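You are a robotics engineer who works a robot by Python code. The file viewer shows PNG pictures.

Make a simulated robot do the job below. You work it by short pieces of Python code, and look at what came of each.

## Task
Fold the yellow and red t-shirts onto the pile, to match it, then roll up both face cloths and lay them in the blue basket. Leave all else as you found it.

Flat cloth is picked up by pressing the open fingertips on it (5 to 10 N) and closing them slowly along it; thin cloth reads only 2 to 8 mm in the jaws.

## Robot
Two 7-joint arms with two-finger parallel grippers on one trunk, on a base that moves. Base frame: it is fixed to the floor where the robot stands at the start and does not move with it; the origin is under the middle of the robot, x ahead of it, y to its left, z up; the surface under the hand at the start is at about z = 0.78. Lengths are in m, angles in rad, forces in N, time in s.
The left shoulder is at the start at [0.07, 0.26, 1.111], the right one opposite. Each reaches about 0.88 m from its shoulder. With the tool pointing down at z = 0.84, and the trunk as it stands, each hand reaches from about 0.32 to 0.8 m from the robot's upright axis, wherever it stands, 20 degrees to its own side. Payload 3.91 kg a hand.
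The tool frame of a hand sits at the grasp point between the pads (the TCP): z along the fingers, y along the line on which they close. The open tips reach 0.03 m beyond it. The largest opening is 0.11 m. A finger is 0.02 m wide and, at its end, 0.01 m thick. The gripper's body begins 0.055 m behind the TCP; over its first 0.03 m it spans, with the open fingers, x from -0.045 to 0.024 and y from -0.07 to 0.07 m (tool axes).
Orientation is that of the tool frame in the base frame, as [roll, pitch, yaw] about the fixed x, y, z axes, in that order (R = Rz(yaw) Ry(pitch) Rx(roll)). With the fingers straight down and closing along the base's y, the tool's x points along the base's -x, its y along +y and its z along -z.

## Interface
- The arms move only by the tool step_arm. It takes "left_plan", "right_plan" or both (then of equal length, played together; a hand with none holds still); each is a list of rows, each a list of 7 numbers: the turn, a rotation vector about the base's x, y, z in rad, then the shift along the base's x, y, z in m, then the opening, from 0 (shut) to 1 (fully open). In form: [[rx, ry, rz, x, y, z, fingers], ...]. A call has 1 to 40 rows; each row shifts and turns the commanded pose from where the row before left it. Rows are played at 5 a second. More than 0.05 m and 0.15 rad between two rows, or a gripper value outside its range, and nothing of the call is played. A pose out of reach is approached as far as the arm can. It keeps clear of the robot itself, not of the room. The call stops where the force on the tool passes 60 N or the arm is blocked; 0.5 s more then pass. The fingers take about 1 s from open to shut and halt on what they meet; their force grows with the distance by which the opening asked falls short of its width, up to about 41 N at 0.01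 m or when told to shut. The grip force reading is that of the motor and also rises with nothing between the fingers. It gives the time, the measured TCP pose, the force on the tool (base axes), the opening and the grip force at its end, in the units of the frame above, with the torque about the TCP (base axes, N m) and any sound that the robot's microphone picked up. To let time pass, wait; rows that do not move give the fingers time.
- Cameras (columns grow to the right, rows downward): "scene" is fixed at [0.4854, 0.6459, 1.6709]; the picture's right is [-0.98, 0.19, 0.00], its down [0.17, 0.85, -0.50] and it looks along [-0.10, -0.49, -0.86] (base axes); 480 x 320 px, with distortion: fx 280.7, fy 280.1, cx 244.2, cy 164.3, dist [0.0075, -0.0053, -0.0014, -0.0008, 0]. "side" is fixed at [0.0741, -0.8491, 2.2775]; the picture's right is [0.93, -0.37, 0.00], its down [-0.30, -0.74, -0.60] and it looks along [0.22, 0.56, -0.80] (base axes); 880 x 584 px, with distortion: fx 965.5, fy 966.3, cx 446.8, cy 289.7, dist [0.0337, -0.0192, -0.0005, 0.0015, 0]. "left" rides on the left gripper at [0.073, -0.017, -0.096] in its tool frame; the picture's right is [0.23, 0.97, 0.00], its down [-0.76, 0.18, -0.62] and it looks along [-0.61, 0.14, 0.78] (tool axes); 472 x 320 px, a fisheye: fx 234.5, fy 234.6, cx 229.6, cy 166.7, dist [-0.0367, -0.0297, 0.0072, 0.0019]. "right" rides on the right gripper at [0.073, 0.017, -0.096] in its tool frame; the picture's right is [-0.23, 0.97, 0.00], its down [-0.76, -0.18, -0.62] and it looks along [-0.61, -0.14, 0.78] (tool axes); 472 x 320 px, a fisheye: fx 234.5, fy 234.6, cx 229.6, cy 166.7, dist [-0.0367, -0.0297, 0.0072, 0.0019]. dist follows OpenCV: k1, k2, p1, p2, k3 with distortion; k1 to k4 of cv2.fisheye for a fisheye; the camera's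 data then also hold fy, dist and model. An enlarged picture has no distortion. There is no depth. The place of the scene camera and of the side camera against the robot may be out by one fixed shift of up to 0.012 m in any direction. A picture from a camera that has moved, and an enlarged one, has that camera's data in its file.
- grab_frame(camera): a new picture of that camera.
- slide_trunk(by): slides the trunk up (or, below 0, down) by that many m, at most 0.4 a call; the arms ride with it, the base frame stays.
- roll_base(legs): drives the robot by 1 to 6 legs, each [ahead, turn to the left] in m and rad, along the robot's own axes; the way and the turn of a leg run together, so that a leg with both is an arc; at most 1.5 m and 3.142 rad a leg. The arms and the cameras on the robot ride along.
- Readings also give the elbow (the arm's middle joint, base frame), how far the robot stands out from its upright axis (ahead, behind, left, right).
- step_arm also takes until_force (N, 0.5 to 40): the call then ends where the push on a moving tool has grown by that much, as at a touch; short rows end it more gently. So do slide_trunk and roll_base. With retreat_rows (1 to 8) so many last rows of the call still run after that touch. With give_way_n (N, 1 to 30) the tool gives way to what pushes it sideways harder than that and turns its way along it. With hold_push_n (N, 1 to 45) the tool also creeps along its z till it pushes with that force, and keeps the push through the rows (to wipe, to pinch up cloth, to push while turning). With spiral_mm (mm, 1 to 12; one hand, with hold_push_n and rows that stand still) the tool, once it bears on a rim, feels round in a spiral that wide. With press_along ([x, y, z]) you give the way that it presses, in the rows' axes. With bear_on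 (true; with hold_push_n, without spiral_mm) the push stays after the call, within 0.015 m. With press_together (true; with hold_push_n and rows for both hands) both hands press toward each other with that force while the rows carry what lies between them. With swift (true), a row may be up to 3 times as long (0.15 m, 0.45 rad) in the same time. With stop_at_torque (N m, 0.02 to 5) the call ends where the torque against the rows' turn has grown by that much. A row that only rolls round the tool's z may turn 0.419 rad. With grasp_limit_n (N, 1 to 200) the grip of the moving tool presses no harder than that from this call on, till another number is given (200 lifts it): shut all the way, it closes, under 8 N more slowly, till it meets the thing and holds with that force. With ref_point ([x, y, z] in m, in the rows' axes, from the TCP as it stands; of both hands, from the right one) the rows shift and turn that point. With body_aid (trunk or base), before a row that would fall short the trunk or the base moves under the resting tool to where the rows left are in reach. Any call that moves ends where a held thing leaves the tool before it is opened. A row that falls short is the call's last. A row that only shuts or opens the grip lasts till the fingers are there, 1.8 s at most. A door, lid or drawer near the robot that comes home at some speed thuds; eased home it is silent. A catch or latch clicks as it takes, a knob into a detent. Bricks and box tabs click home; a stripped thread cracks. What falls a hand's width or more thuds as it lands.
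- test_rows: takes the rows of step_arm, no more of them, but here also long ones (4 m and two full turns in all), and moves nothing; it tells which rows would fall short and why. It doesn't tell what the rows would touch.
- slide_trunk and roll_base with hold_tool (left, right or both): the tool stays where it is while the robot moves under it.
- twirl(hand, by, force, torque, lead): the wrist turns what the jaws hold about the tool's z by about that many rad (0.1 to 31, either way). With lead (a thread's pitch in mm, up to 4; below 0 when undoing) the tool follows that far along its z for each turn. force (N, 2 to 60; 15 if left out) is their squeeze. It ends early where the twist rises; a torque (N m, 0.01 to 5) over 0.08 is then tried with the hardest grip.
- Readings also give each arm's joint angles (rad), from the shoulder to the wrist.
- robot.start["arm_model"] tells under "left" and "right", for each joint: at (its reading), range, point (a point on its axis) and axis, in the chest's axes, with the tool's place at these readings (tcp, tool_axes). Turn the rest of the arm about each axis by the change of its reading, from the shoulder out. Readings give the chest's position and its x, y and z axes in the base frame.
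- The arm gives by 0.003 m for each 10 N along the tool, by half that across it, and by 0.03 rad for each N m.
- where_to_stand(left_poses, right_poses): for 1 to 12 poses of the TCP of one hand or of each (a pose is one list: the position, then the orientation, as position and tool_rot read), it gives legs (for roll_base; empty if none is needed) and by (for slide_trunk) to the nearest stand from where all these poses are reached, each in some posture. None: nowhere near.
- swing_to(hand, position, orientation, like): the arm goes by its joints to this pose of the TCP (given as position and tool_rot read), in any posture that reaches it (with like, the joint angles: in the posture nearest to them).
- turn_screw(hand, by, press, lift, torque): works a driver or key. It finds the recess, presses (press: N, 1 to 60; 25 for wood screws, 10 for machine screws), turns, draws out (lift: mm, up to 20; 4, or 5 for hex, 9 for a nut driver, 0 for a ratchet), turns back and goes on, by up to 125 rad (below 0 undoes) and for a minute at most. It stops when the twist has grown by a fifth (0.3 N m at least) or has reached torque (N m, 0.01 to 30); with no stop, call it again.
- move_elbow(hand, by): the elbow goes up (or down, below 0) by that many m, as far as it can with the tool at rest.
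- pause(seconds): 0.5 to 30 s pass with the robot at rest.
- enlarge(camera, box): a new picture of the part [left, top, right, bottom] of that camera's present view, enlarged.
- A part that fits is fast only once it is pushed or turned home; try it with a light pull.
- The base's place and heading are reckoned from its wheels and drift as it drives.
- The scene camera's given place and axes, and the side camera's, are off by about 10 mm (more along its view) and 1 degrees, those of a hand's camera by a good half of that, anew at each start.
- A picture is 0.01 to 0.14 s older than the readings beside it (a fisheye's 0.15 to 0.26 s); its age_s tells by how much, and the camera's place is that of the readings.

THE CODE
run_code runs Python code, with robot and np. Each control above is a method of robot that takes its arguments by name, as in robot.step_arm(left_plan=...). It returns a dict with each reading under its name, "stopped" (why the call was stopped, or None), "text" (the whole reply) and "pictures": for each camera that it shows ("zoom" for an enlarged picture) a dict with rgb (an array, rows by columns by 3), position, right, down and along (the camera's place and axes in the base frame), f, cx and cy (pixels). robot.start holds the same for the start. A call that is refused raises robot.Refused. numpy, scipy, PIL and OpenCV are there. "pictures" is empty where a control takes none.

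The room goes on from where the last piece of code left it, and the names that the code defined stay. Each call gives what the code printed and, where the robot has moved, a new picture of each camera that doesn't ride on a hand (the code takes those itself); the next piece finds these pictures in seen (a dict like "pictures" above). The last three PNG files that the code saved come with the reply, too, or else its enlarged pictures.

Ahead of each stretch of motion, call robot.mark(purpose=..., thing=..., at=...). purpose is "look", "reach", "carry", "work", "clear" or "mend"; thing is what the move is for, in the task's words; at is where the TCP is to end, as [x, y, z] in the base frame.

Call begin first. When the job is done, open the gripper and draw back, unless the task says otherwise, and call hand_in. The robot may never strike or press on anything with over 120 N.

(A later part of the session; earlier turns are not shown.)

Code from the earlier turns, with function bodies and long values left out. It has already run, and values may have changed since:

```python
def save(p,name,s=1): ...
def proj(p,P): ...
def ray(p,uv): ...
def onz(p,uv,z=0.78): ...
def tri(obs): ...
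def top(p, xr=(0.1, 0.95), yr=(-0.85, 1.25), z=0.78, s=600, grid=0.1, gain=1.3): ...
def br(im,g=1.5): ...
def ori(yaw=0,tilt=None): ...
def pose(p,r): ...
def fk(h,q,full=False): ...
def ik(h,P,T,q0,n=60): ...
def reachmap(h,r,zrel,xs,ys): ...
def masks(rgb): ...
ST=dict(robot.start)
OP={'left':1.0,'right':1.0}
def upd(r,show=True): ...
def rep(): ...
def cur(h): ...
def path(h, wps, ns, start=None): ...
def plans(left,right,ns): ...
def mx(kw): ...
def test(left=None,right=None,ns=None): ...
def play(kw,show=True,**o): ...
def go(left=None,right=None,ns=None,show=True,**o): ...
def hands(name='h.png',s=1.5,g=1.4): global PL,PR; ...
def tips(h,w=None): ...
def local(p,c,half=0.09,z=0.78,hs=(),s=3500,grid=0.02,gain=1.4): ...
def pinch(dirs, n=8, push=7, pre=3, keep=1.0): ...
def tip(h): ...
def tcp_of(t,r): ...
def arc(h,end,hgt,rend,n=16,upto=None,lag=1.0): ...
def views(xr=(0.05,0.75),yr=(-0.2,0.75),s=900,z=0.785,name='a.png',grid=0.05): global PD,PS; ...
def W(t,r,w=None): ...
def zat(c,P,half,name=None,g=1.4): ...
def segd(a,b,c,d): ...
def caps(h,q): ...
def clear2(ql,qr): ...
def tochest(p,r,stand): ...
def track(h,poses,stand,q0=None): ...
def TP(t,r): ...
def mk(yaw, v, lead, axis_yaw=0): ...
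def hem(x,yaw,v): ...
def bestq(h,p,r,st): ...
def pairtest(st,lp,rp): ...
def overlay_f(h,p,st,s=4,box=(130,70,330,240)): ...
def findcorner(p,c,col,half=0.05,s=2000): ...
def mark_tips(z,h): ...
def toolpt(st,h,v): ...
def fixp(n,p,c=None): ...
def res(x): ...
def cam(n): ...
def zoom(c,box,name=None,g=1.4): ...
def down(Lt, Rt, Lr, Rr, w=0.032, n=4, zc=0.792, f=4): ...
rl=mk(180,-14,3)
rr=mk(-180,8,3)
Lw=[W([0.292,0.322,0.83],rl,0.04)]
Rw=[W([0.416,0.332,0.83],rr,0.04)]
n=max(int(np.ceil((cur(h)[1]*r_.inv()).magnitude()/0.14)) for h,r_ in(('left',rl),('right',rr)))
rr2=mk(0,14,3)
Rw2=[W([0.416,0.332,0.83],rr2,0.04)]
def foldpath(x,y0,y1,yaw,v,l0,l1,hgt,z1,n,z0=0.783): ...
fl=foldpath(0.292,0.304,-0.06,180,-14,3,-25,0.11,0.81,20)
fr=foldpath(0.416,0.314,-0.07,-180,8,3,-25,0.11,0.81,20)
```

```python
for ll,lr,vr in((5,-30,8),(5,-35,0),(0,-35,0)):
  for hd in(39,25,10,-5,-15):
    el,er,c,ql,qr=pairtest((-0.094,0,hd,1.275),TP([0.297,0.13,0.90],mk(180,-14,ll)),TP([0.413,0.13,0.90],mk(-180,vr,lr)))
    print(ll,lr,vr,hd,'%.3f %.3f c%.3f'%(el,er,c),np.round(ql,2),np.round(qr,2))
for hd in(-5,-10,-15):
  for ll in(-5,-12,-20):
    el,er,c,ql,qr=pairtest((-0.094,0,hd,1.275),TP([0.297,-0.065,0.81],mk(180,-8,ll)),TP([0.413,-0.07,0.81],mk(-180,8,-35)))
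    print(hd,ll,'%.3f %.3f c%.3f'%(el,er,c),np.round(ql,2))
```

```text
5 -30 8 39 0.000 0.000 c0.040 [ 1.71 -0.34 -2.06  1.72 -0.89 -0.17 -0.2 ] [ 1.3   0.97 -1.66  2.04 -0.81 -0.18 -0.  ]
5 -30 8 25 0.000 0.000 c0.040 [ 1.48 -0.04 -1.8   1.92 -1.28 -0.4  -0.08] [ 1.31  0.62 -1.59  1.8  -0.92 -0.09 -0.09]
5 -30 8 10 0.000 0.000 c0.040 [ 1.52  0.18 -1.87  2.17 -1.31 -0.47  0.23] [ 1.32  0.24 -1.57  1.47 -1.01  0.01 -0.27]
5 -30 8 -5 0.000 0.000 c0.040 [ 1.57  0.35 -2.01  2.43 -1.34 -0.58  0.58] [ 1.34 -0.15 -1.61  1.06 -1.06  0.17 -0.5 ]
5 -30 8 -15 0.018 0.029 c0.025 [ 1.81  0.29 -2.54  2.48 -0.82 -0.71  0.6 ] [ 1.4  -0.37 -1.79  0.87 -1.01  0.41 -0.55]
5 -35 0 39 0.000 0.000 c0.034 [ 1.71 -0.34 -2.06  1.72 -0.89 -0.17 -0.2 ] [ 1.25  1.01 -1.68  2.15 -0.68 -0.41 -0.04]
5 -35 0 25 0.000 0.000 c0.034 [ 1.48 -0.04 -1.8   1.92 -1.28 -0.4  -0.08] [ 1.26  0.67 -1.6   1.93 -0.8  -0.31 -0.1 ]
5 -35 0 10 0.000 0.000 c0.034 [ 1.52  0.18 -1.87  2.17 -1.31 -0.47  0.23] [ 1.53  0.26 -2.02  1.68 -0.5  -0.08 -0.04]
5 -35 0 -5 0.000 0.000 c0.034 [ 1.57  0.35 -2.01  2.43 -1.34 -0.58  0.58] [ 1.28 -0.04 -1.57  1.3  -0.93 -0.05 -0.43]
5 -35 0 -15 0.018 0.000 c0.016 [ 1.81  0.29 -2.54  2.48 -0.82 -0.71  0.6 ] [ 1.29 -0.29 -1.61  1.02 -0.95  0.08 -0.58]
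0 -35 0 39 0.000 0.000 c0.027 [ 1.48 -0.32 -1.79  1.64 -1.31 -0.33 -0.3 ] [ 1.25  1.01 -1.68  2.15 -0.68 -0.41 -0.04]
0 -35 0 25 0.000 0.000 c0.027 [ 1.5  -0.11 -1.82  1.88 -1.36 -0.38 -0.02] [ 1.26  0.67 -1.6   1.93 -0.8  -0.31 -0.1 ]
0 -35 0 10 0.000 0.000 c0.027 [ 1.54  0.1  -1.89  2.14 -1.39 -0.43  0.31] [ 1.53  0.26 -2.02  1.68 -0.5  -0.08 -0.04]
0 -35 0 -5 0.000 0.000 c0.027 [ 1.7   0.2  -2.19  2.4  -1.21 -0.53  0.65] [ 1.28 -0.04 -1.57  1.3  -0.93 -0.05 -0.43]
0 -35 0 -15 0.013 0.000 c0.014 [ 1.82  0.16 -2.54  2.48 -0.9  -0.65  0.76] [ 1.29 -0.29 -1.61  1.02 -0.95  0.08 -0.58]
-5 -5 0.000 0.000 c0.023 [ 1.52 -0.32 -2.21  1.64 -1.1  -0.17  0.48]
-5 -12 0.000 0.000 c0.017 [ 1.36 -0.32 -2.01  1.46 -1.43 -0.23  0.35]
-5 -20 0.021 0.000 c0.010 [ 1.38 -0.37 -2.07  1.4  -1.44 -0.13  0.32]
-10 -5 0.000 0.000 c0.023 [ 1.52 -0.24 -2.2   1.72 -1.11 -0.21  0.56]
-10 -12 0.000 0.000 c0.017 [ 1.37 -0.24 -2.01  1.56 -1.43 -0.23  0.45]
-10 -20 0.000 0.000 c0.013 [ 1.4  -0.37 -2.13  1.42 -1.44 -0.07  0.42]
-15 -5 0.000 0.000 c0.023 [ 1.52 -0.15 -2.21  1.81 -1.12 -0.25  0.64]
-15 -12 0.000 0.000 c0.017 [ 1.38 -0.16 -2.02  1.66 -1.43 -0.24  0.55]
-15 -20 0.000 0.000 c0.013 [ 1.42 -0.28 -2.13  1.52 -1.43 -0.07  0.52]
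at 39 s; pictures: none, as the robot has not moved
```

```python
upd(robot.slide_trunk(by=-0.03),False)
Lw=[W([0.297,0.322,0.793],rl,0.04),W([0.297,0.322,0.776],rl,0.04)];Rw=[W([0.413,0.332,0.793],rr,0.04),W([0.413,0.332,0.776],rr,0.04)]
r=test(Lw,Rw,[2,5])
if 'every row' in r['text']:
    go(Lw,Rw,[2,5],until_force=4)
    def pinch(dirs,n=8,push=7,pre=3,keep=1.0,post=3,**o):
        kw={}
        for h,d in dirs.items():
            op=OP[h];w=op*0.11;d=np.zeros(3) if d is None else np.array(d,float)
            rows=[[0,0,0,0,0,0,op]]*pre
            for i in range(n): rows=rows+[[0,0,0]+list(map(float,d*keep*(w/2-0.002)/n))+[op*(1-(i+1)/n)]]
            kw[h+'_plan']=rows+[[0,0,0,0,0,0,0]]*post
        return play(kw,hold_push_n=push,press_along=[0,0,-1],**o)
    pinch({'left':[0,-1,0],'right':[0,-1,0]},n=9,push=8);hands();print(tip('left'),tip('right'))
```

```text
{'left_plan': (np.float64(0.0053), np.float64(0.003), 7), 'right_plan': (np.float64(0.0041), np.float64(0.002), 7)}
every row is in reach
t 42.2 stopped stopped in row 6 (left hand): the force on the tool changed by as much as was asked; the commanded pose now lies on the row's line, as far along as the tool got
  left [0.2901 0.3234 0.8148] rv [  22.1   -4.7 -178.2] F [-0.5, 0.0, 2.3] w 0.04 gf 0.2 q [ 1.23  0.14 -1.81  1.47 -1.   -0.4  -1.01] el [0.061, 0.488, 1.149]
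  right [0.4174 0.3337 0.8146] rv [ 12.7   4.6 179.1] F [-0.3, 0.1, 1.2] w 0.0394 gf 0.0 q [ 1.31 -0.26 -2.44  0.41 -0.99  0.71  0.06] el [0.319, 0.149, 1.167]
STOP: stopped in row 6 (left hand): the force on the tool changed by as much as was asked; the commanded pose now lies on the row's line, as far along as the tool got
["left joints allow a turn about the tool's z of: [2.443, -4.363]", "right joints allow a turn about the tool's z of: [2.967, -3.316]", "stopped in row 6 (left hand): the force on the tool changed by as much as was asked; the commanded pose now lies on the row's line, as far along as the tool got"]
t 45.3 stopped None
  left [0.2899 0.3061 0.8147] rv [  21.6   -4.9 -177.7] F [0.1, 2.0, 7.6] w 0.0067 gf 12.2 q [ 1.22  0.11 -1.8   1.48 -1.02 -0.42 -0.97] el [0.068, 0.478, 1.146]
  right [0.4171 0.3167 0.8146] rv [ 12.6   4.  179.3] F [-0.9, 1.1, 8.3] w 0.002 gf 41.1 q [ 1.34 -0.15 -2.22  0.6  -1.06  0.48  0.02] el [0.354, 0.129, 1.18]
["left joints allow a turn about the tool's z of: [2.443, -4.363]", "right joints allow a turn about the tool's z of: [3.316, -3.316]"]
[0.29708617 0.30453803 0.78561531] [0.41290859 0.315362   0.78492439]
at 45 s; pictures: scene, side, h.png
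```

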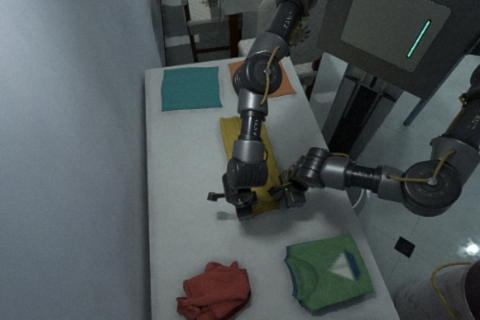

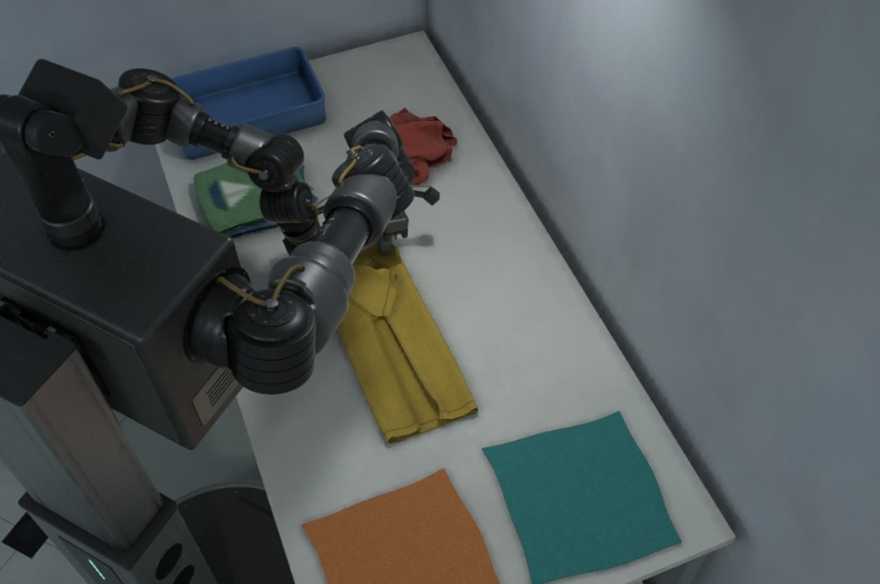

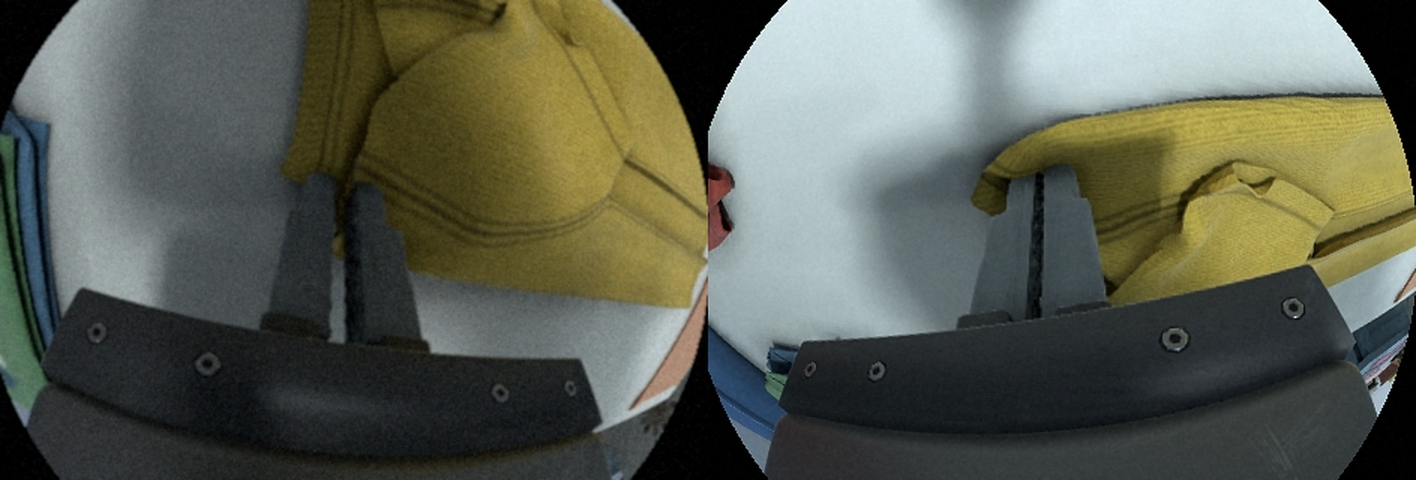

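```python
z=zat('side',tip('right'),49);save(br(z,2.0),'a.png')
z=zat('scene',tip('right'),27);save(br(z,2.0),'b.png',2)
save(br(np.hstack([PL['rgb'][60:200,160:300],PR['rgb'][60:200,150:290]]),2.0),'c.png',5)
```

```text
at 45 s; pictures: a.png, b.png, c.png
```

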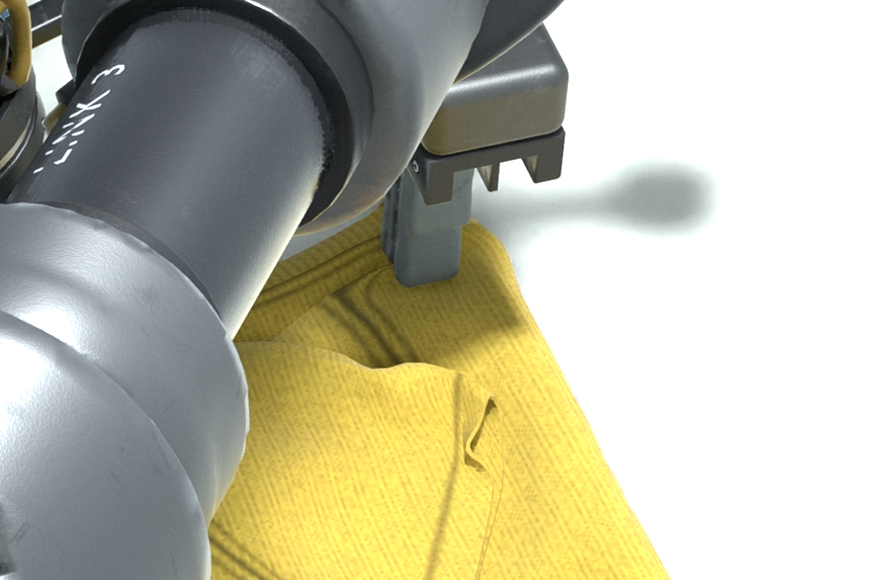

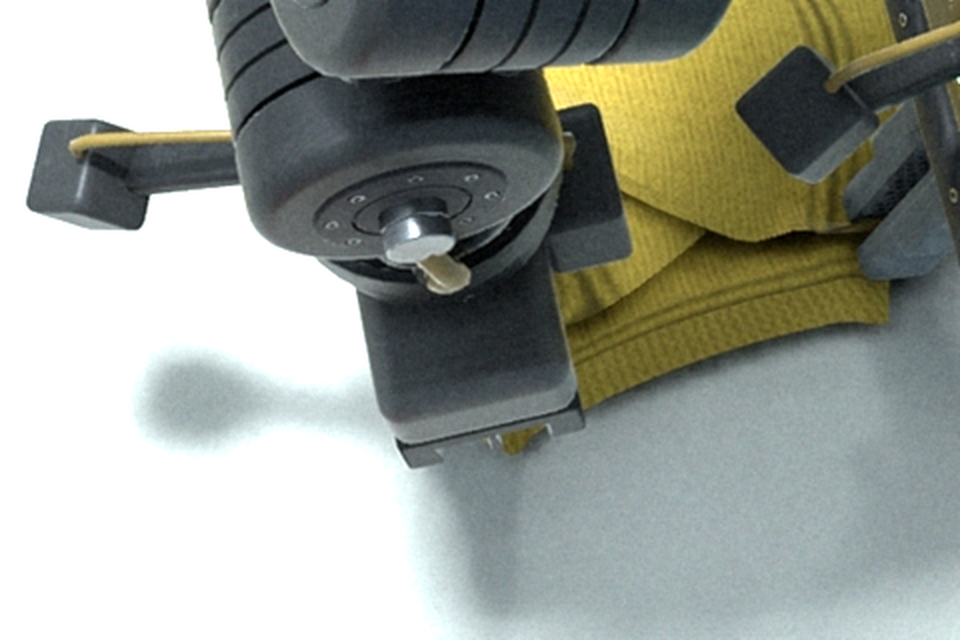

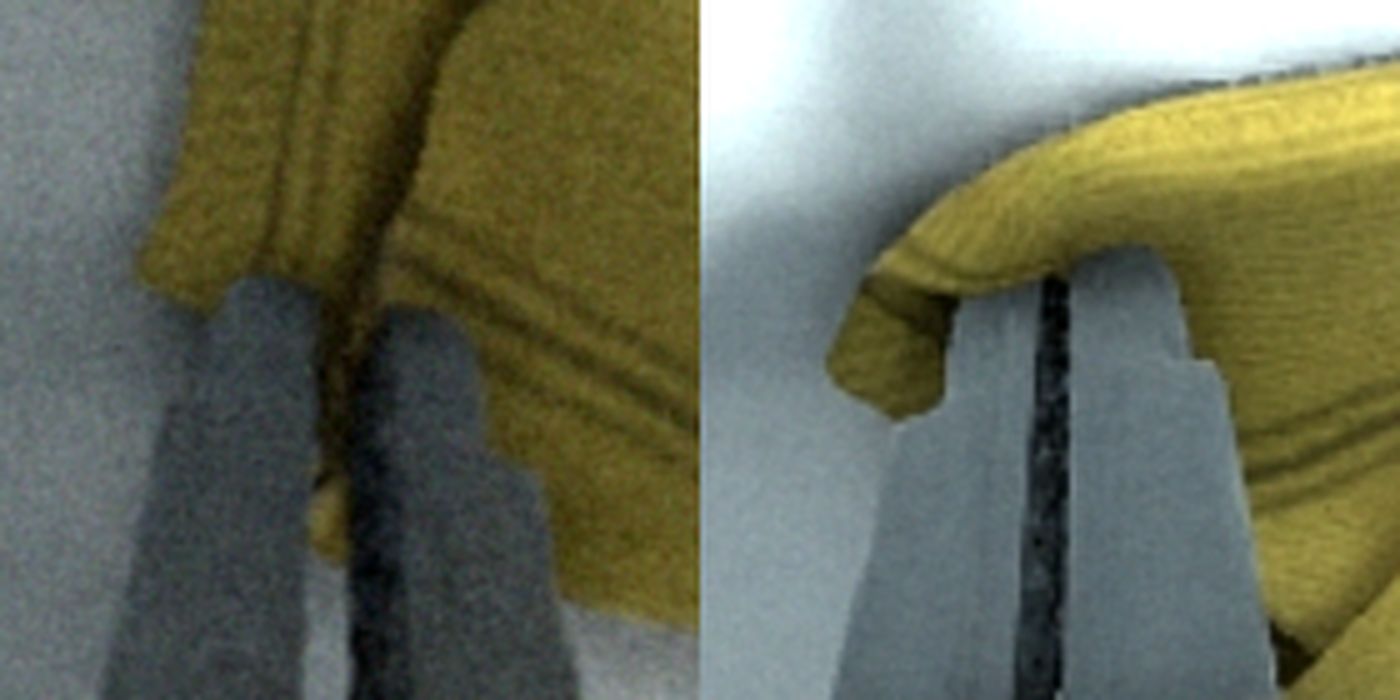

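```python
robot.mark(purpose='work',thing='yellow t-shirt',at=[0.29,0.302,0.84])
go([W([0.297,0.301,0.81],rl)],[W([0.413,0.312,0.81],rr)],[3]);hands()
z=zat('side',tip('right'),49);save(br(z,1.6),'a.png')
z=zat('scene',[0.355,0.32,0.8],33);save(br(z,1.8),'b.png',2)
```

```text
t 46.6 stopped None
  left [0.2898 0.3014 0.8361] rv [-21.9   4.3 178.4] F [0.2, -0.2, 0.2] w 0.0045 gf 41.4 q [ 1.26  0.11 -1.78  1.54 -1.08 -0.42 -0.92] el [0.072, 0.481, 1.159]
  right [0.4174 0.3129 0.8369] rv [ 12.7   4.7 179.2] F [-0.2, -0.4, -0.2] w 0.002 gf 41.3 q [ 1.4  -0.1  -2.14  0.73 -1.1   0.42  0.04] el [0.373, 0.12, 1.2011]
["left joints allow a turn about the tool's z of: [2.443, -4.189]", "right joints allow a turn about the tool's z of: [3.665, -3.316]"]
at 47 s; pictures: scene, side, h.png, a.png, b.png
```

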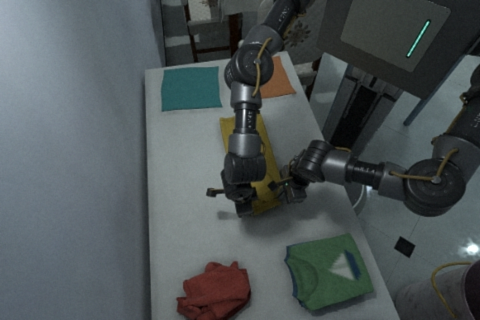

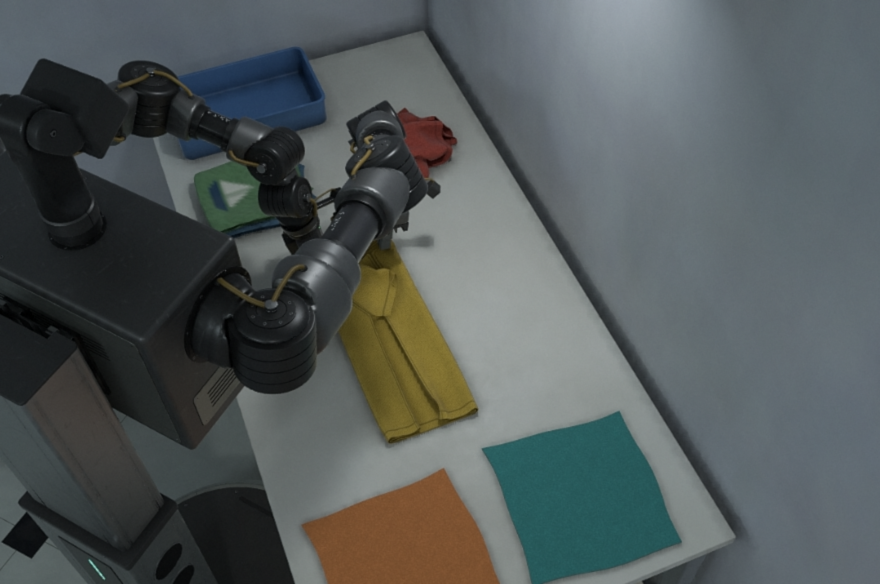

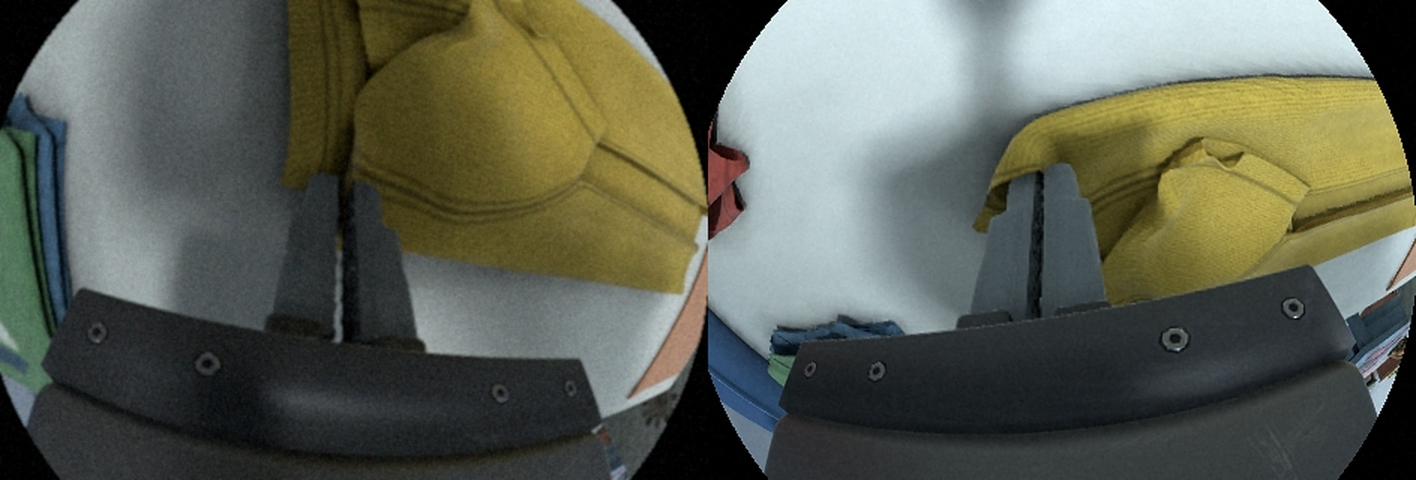

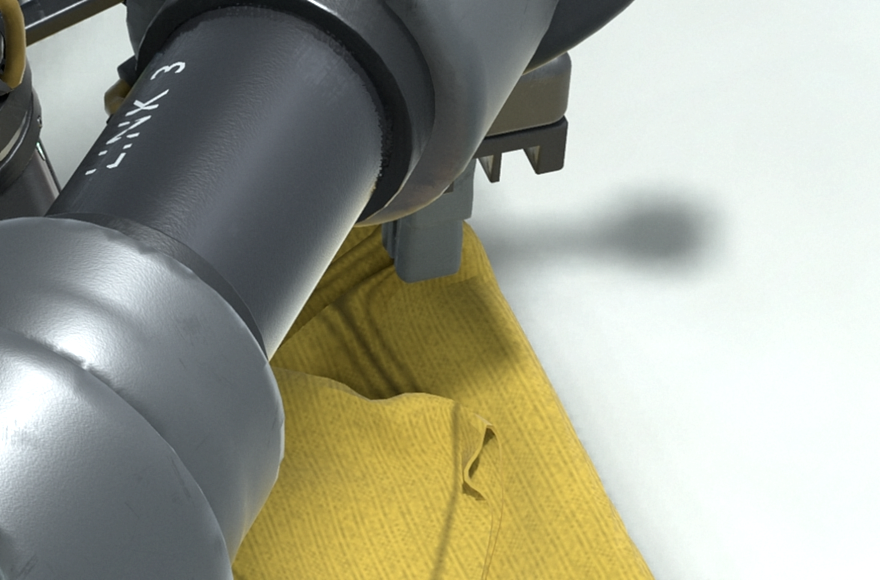

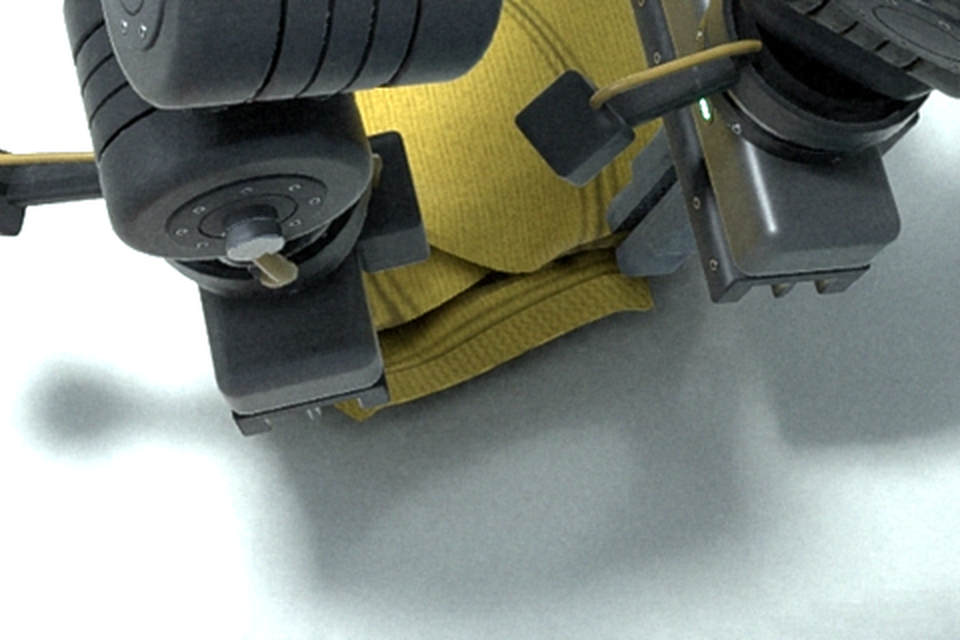

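```python
Lw=[W([0.297,0.275,0.865],mk(180,-14,3)),W([0.297,0.215,0.91],mk(180,-14,4)),W([0.297,0.135,0.918],mk(180,-14,5))]
Rw=[W([0.414,0.283,0.866],mk(-180,8,-6)),W([0.414,0.218,0.913],mk(-180,6,-18)),W([0.414,0.132,0.922],mk(-180,4,-30))]
r=test(Lw,Rw,[3,3,4])
if 'every row' in r['text']:
    robot.mark(purpose='work',thing='yellow t-shirt',at=list(map(float,Lw[-1][0])))
    go(Lw,Rw,[3,3,4]);hands()
    z=zat('scene',[0.355,0.16,0.85],50);save(br(z,1.8),'b.png',2)
```

```text
{'left_plan': (np.float64(0.0276), np.float64(0.006), 10), 'right_plan': (np.float64(0.0311), np.float64(0.071), 10)}
every row is in reach
t 49.3 stopped None
  left [0.2896 0.138  0.9469] rv [  21.8   -7.8 -177.7] F [-0.1, 0.5, -0.1] w 0.0043 gf 40.7 q [ 1.48 -0.24 -1.75  1.71 -1.26 -0.31 -0.32] el [0.154, 0.38, 1.244]
  right [0.416  0.1168 0.9471] rv [  -5.4   45.6 -173.1] F [-1.2, -0.3, -0.5] w 0.002 gf 40.5 q [ 1.47  0.95 -1.85  2.13 -0.75 -0.28  0.11] el [0.499, -0.23, 1.247]
["left joints allow a turn about the tool's z of: [2.793, -3.316]", "right joints allow a turn about the tool's z of: [2.793, -3.142]"]
at 50 s; pictures: scene, side, h.png, b.png
```

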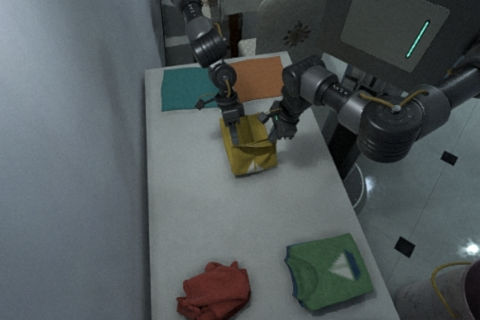

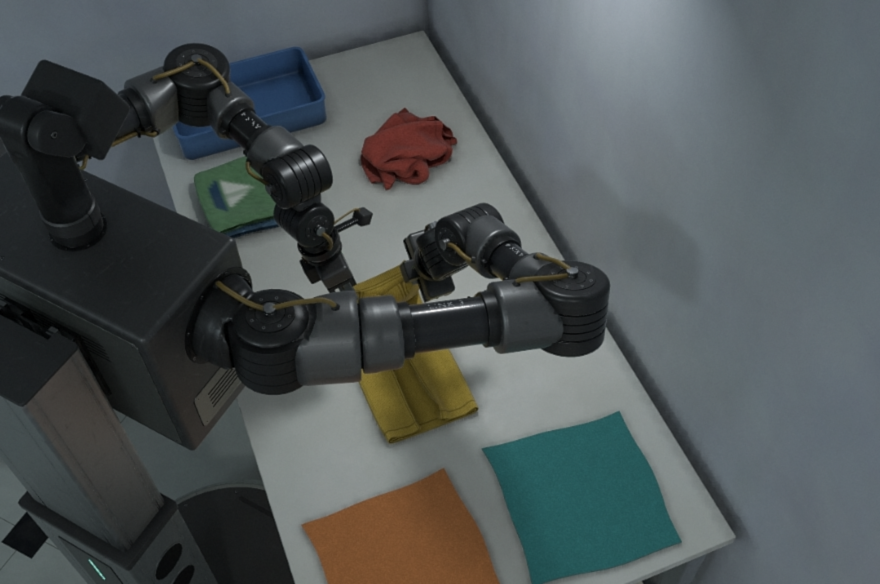

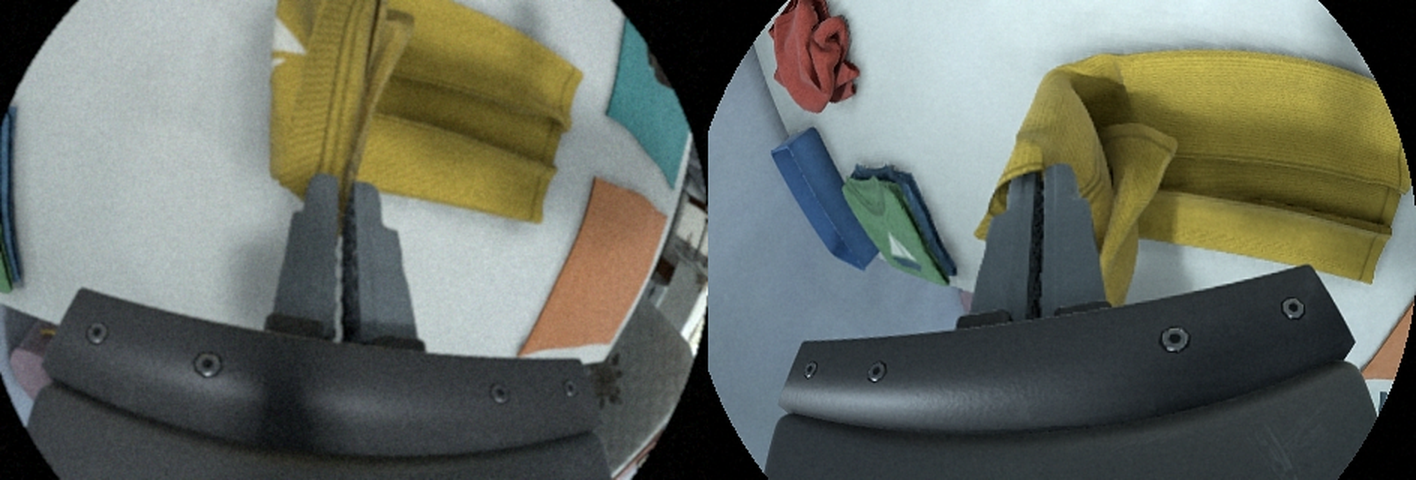

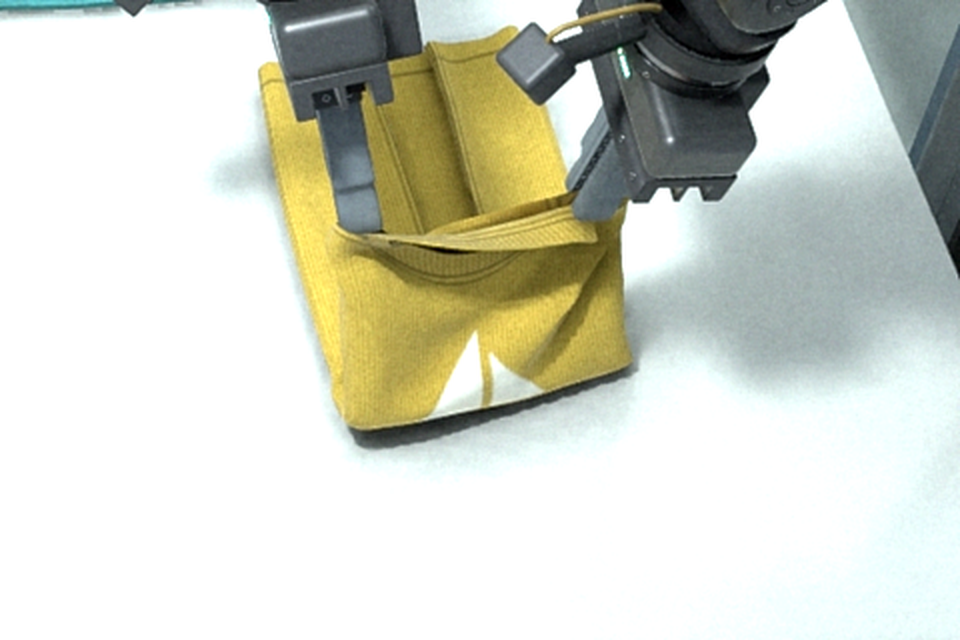

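```python
print(ST['t'],ST['robot x, y, heading'],tip('left'),tip('right'))
robot.mark(purpose='work',thing='yellow t-shirt',at=[0.297,-0.07,0.835])
r=upd(robot.roll_base(legs=[[0,-0.80]],hold_tool='both'));print(ST['robot x, y, heading'],tip('left'),tip('right'))
hands();views(xr=(0.1,0.6),yr=(-0.2,0.4),s=1300)
```

```text
49.3 [-0.0937, 0.0001, 0.681] [0.29685699 0.13547374 0.91790079] [0.41413349 0.13156685 0.92105281]
t 56.8 stopped None
  left [0.2903 0.1378 0.9462] rv [  21.9   -8.2 -177.8] F [-0.1, 0.4, 0.0] w 0.0043 gf 40.8 q [ 1.53  0.4  -1.92  2.51 -1.47 -0.57  0.68] el [0.381, 0.328, 1.255]
  right [0.4166 0.1165 0.947 ] rv [  -5.9   45.6 -172.9] F [-0.3, 0.8, 0.4] w 0.002 gf 40.8 q [ 1.48 -0.18 -1.83  1.2  -0.83  0.22 -0.27] el [0.322, -0.216, 1.24]
[-0.0868, 0.0015, -0.123] [0.29758113 0.13511054 0.91722153] [0.4145443  0.13125471 0.92096017]
at 57 s; pictures: scene, side, h.png, a.png
```

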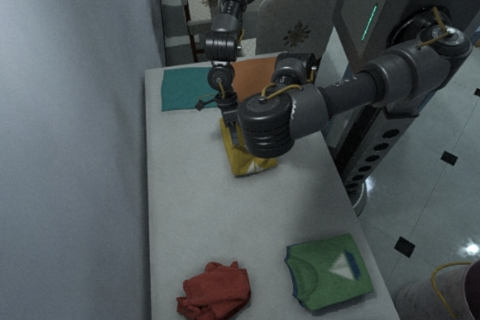

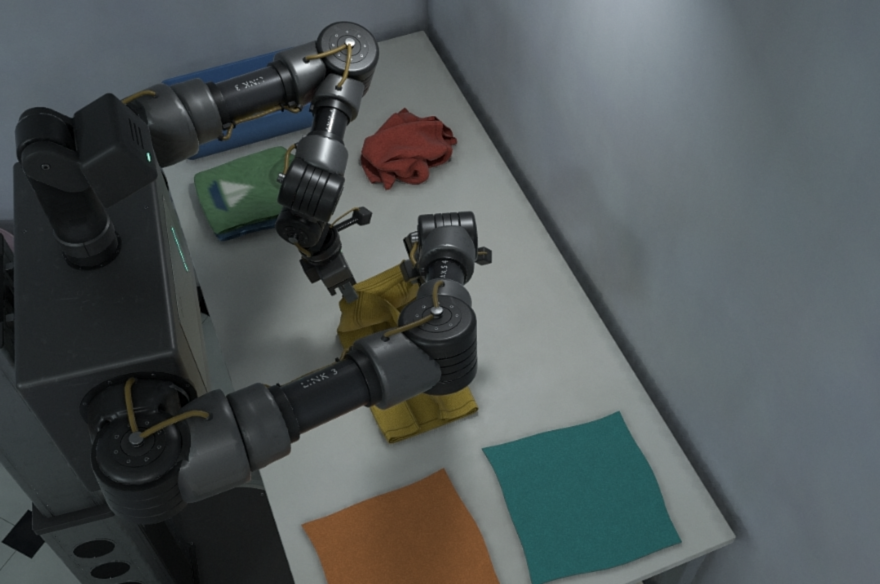

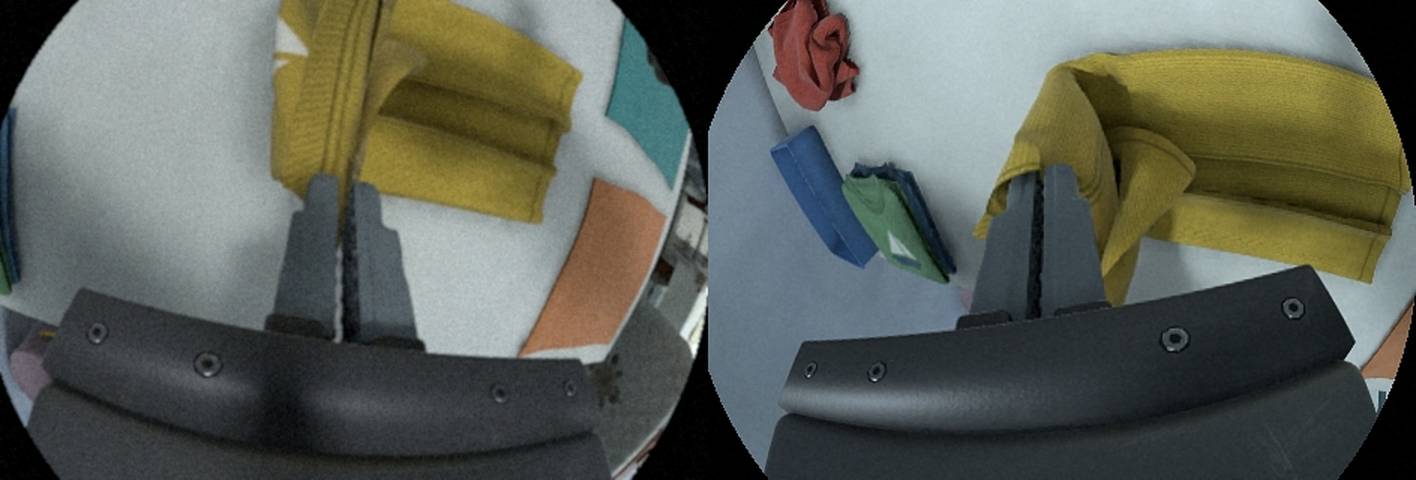

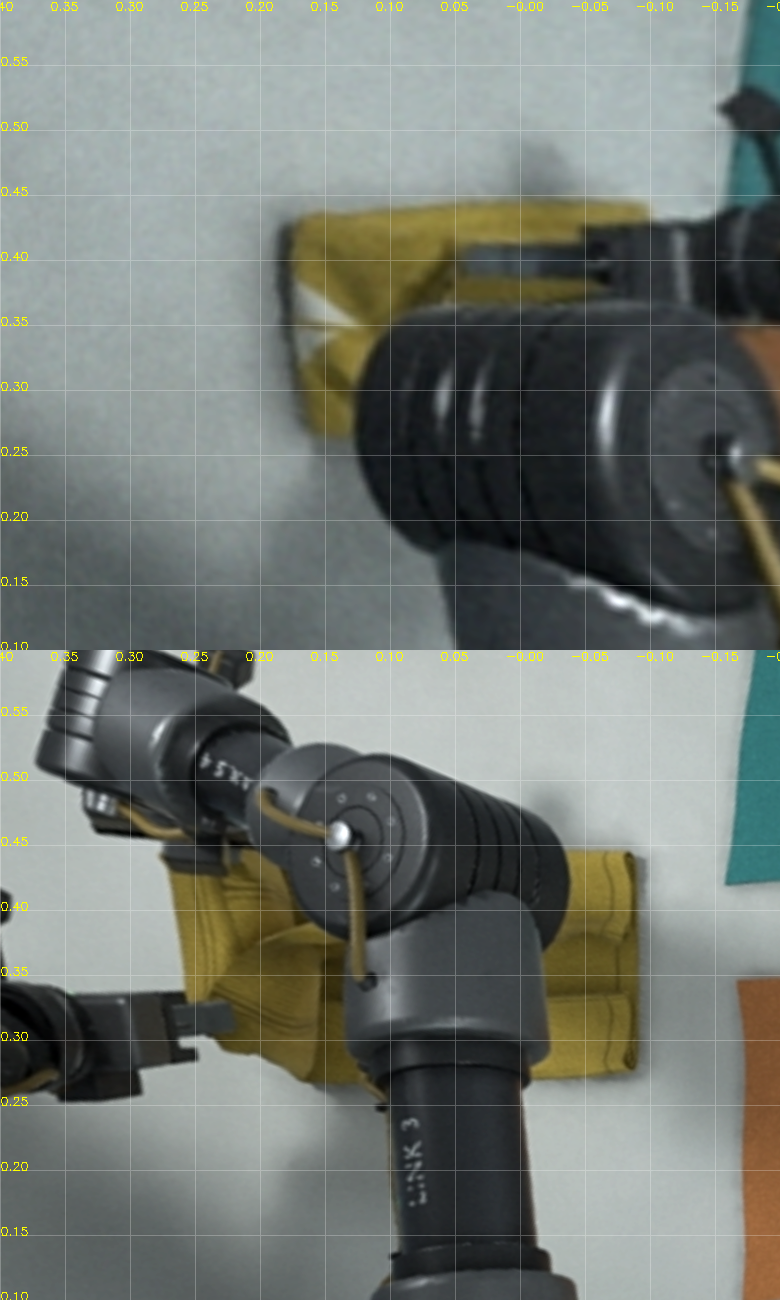

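```python
Lw=[W([0.297,0.055,0.888],mk(180,-12,-3)),W([0.296,-0.012,0.848],mk(180,-11,-10)),W([0.295,-0.058,0.810],mk(180,-10,-15))]
Rw=[W([0.415,0.050,0.890],mk(-180,6,-31)),W([0.416,-0.018,0.850],mk(-180,8,-33)),W([0.417,-0.066,0.811],mk(-180,10,-35))]
r=test(Lw,Rw,[4,4,4])
if 'every row' in r['text']:
    go(Lw,Rw,[4,4,4]);hands();views(xr=(0.1,0.6),yr=(-0.2,0.4),s=1300)
    z=zat('scene',[0.355,0.0,0.8],40);save(br(z,1.8),'b.png',2)
```

```text
{'left_plan': (np.float64(0.0232), np.float64(0.037), 12), 'right_plan': (np.float64(0.0228), np.float64(0.012), 12)}
every row is in reach
t 60.0 stopped None
  left [ 0.2898 -0.0661  0.8384] rv [-15.9 -23.2 176.3] F [0.0, 0.6, 0.3] w 0.0043 gf 41.0 q [ 1.44 -0.39 -2.18  1.52 -1.32 -0.13  0.48] el [0.323, 0.044, 1.22]
  right [ 0.4221 -0.083   0.8352] rv [ -14.6   52.7 -168.2] F [-1.0, 1.5, 0.7] w 0.002 gf 41.3 q [ 1.31  0.22 -1.96  1.21 -0.7   0.43 -0.66] el [0.299, -0.362, 1.175]
["left joints allow a turn about the tool's z of: [3.491, -2.443]", "right joints allow a turn about the tool's z of: [4.189, -2.793]"]
at 60 s; pictures: scene, side, h.png, a.png, b.png
```

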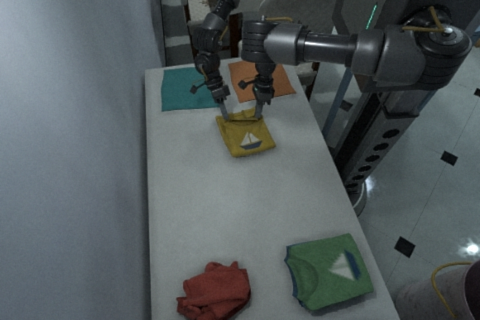

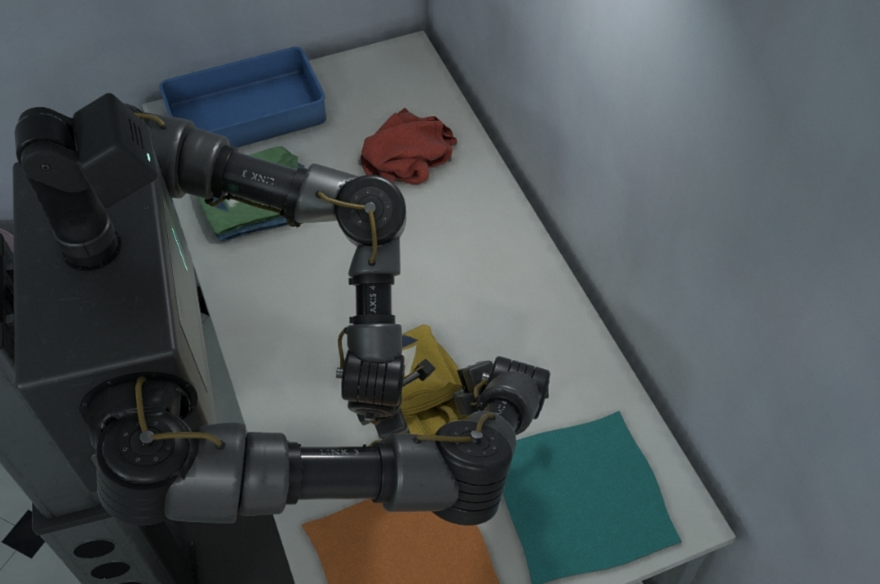

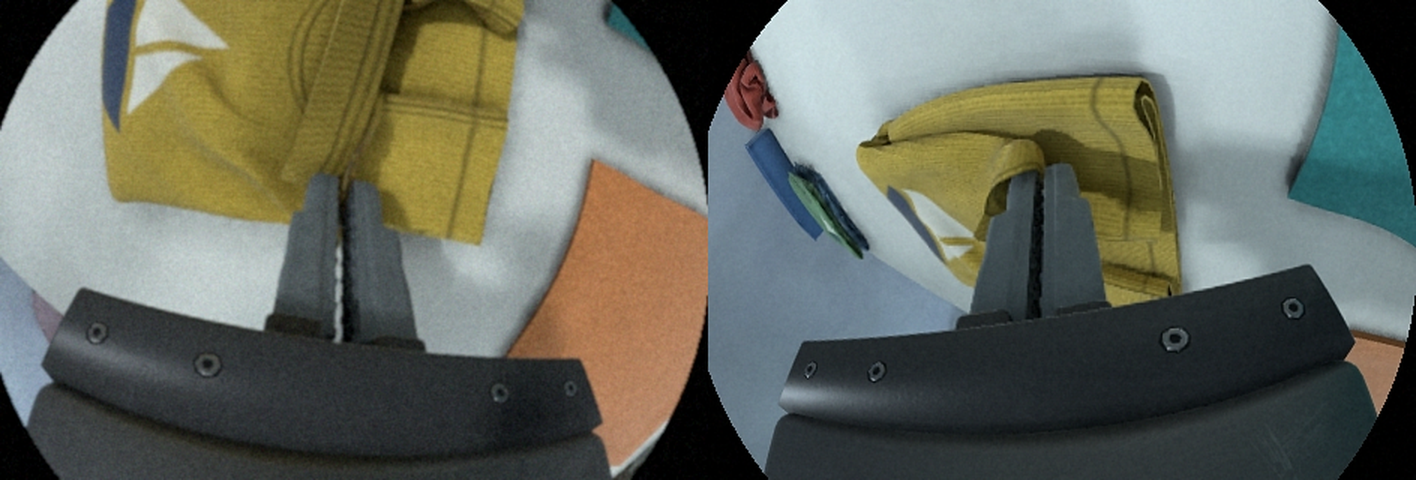

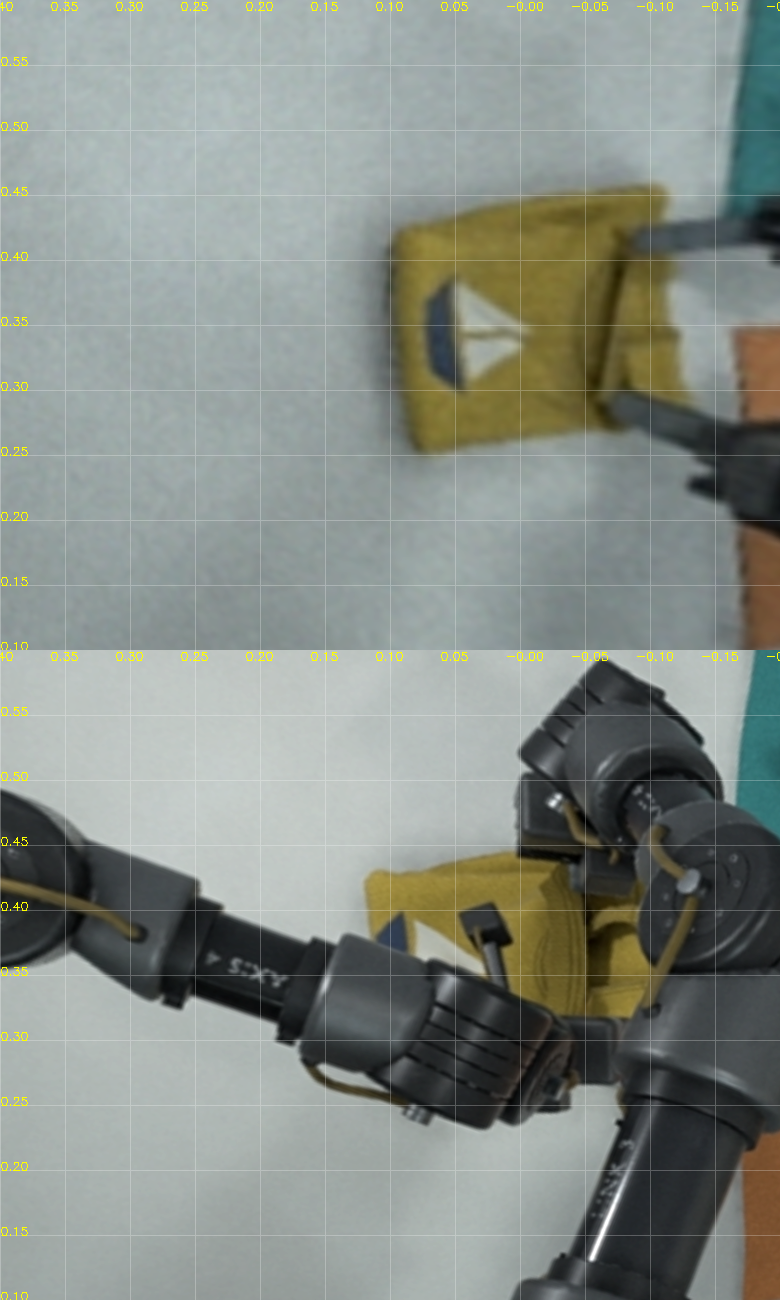

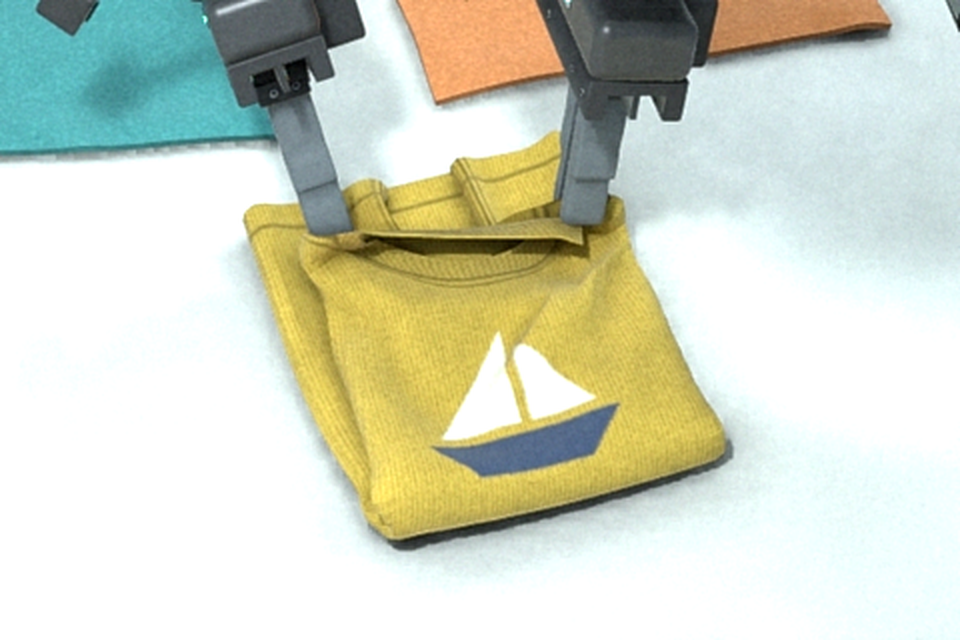

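```python
rr=mk(-180,10,-33)
robot.mark(purpose='work',thing='yellow t-shirt',at=[0.433,-0.097,0.82])
go(None,[W([0.428,-0.082,0.808],rr),W([0.429,-0.083,0.797],rr)],[3,2],show=False)
play({'right_plan':[[0,0,0,0,0,0,0]]*4},hold_push_n=7,press_along=[0,0,-1],bear_on=True)
print(tip('right'))
Lw=[W([0.304,-0.097,0.812],mk(180,-8,-6))]
r=test(Lw,None,[5])
if 'every row' in r['text']:
    go(Lw,None,[5]);hands();views(xr=(0.1,0.6),yr=(-0.2,0.4),s=1300)
    z=zat('scene',[0.355,0.0,0.8],40);save(br(z,1.8),'b.png',2)
```

```text
t 62.5 stopped None
  left [ 0.2899 -0.0663  0.8386] rv [-15.9 -23.  176.3] F [0.6, 0.4, 0.3] w 0.0043 gf 40.7 q [ 1.44 -0.39 -2.18  1.52 -1.32 -0.14  0.48] el [0.323, 0.044, 1.22]
  right [ 0.434  -0.0991  0.8183] rv [ -15.1   50.8 -169.3] F [-1.2, 1.0, 2.1] w 0.002 gf 41.4 q [ 1.3   0.19 -2.    1.1  -0.7   0.48 -0.7 ] el [0.3, -0.353, 1.168]
["right joints allow a turn about the tool's z of: [4.363, -2.618]"]
[ 0.42874079 -0.08283745  0.79364498]
{'left_plan': (np.float64(0.0071), np.float64(0.032), 5)}
every row is in reach
t 64.2 stopped None
  left [ 0.2996 -0.1003  0.8422] rv [-12.3  -9.7 179.1] F [0.0, 0.6, 0.2] w 0.0043 gf 41.2 q [ 1.45 -0.34 -2.13  1.5  -1.2  -0.17  0.41] el [0.334, 0.06, 1.223]
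  right [ 0.4342 -0.0997  0.816 ] rv [ -14.9   50.9 -169.3] F [-1.1, 0.9, 6.1] w 0.002 gf 41.0 q [ 1.29  0.19 -2.    1.09 -0.7   0.48 -0.71] el [0.299, -0.352, 1.166]
["left joints allow a turn about the tool's z of: [3.491, -2.618]"]
at 64 s; pictures: scene, side, h.png, a.png, b.png
```

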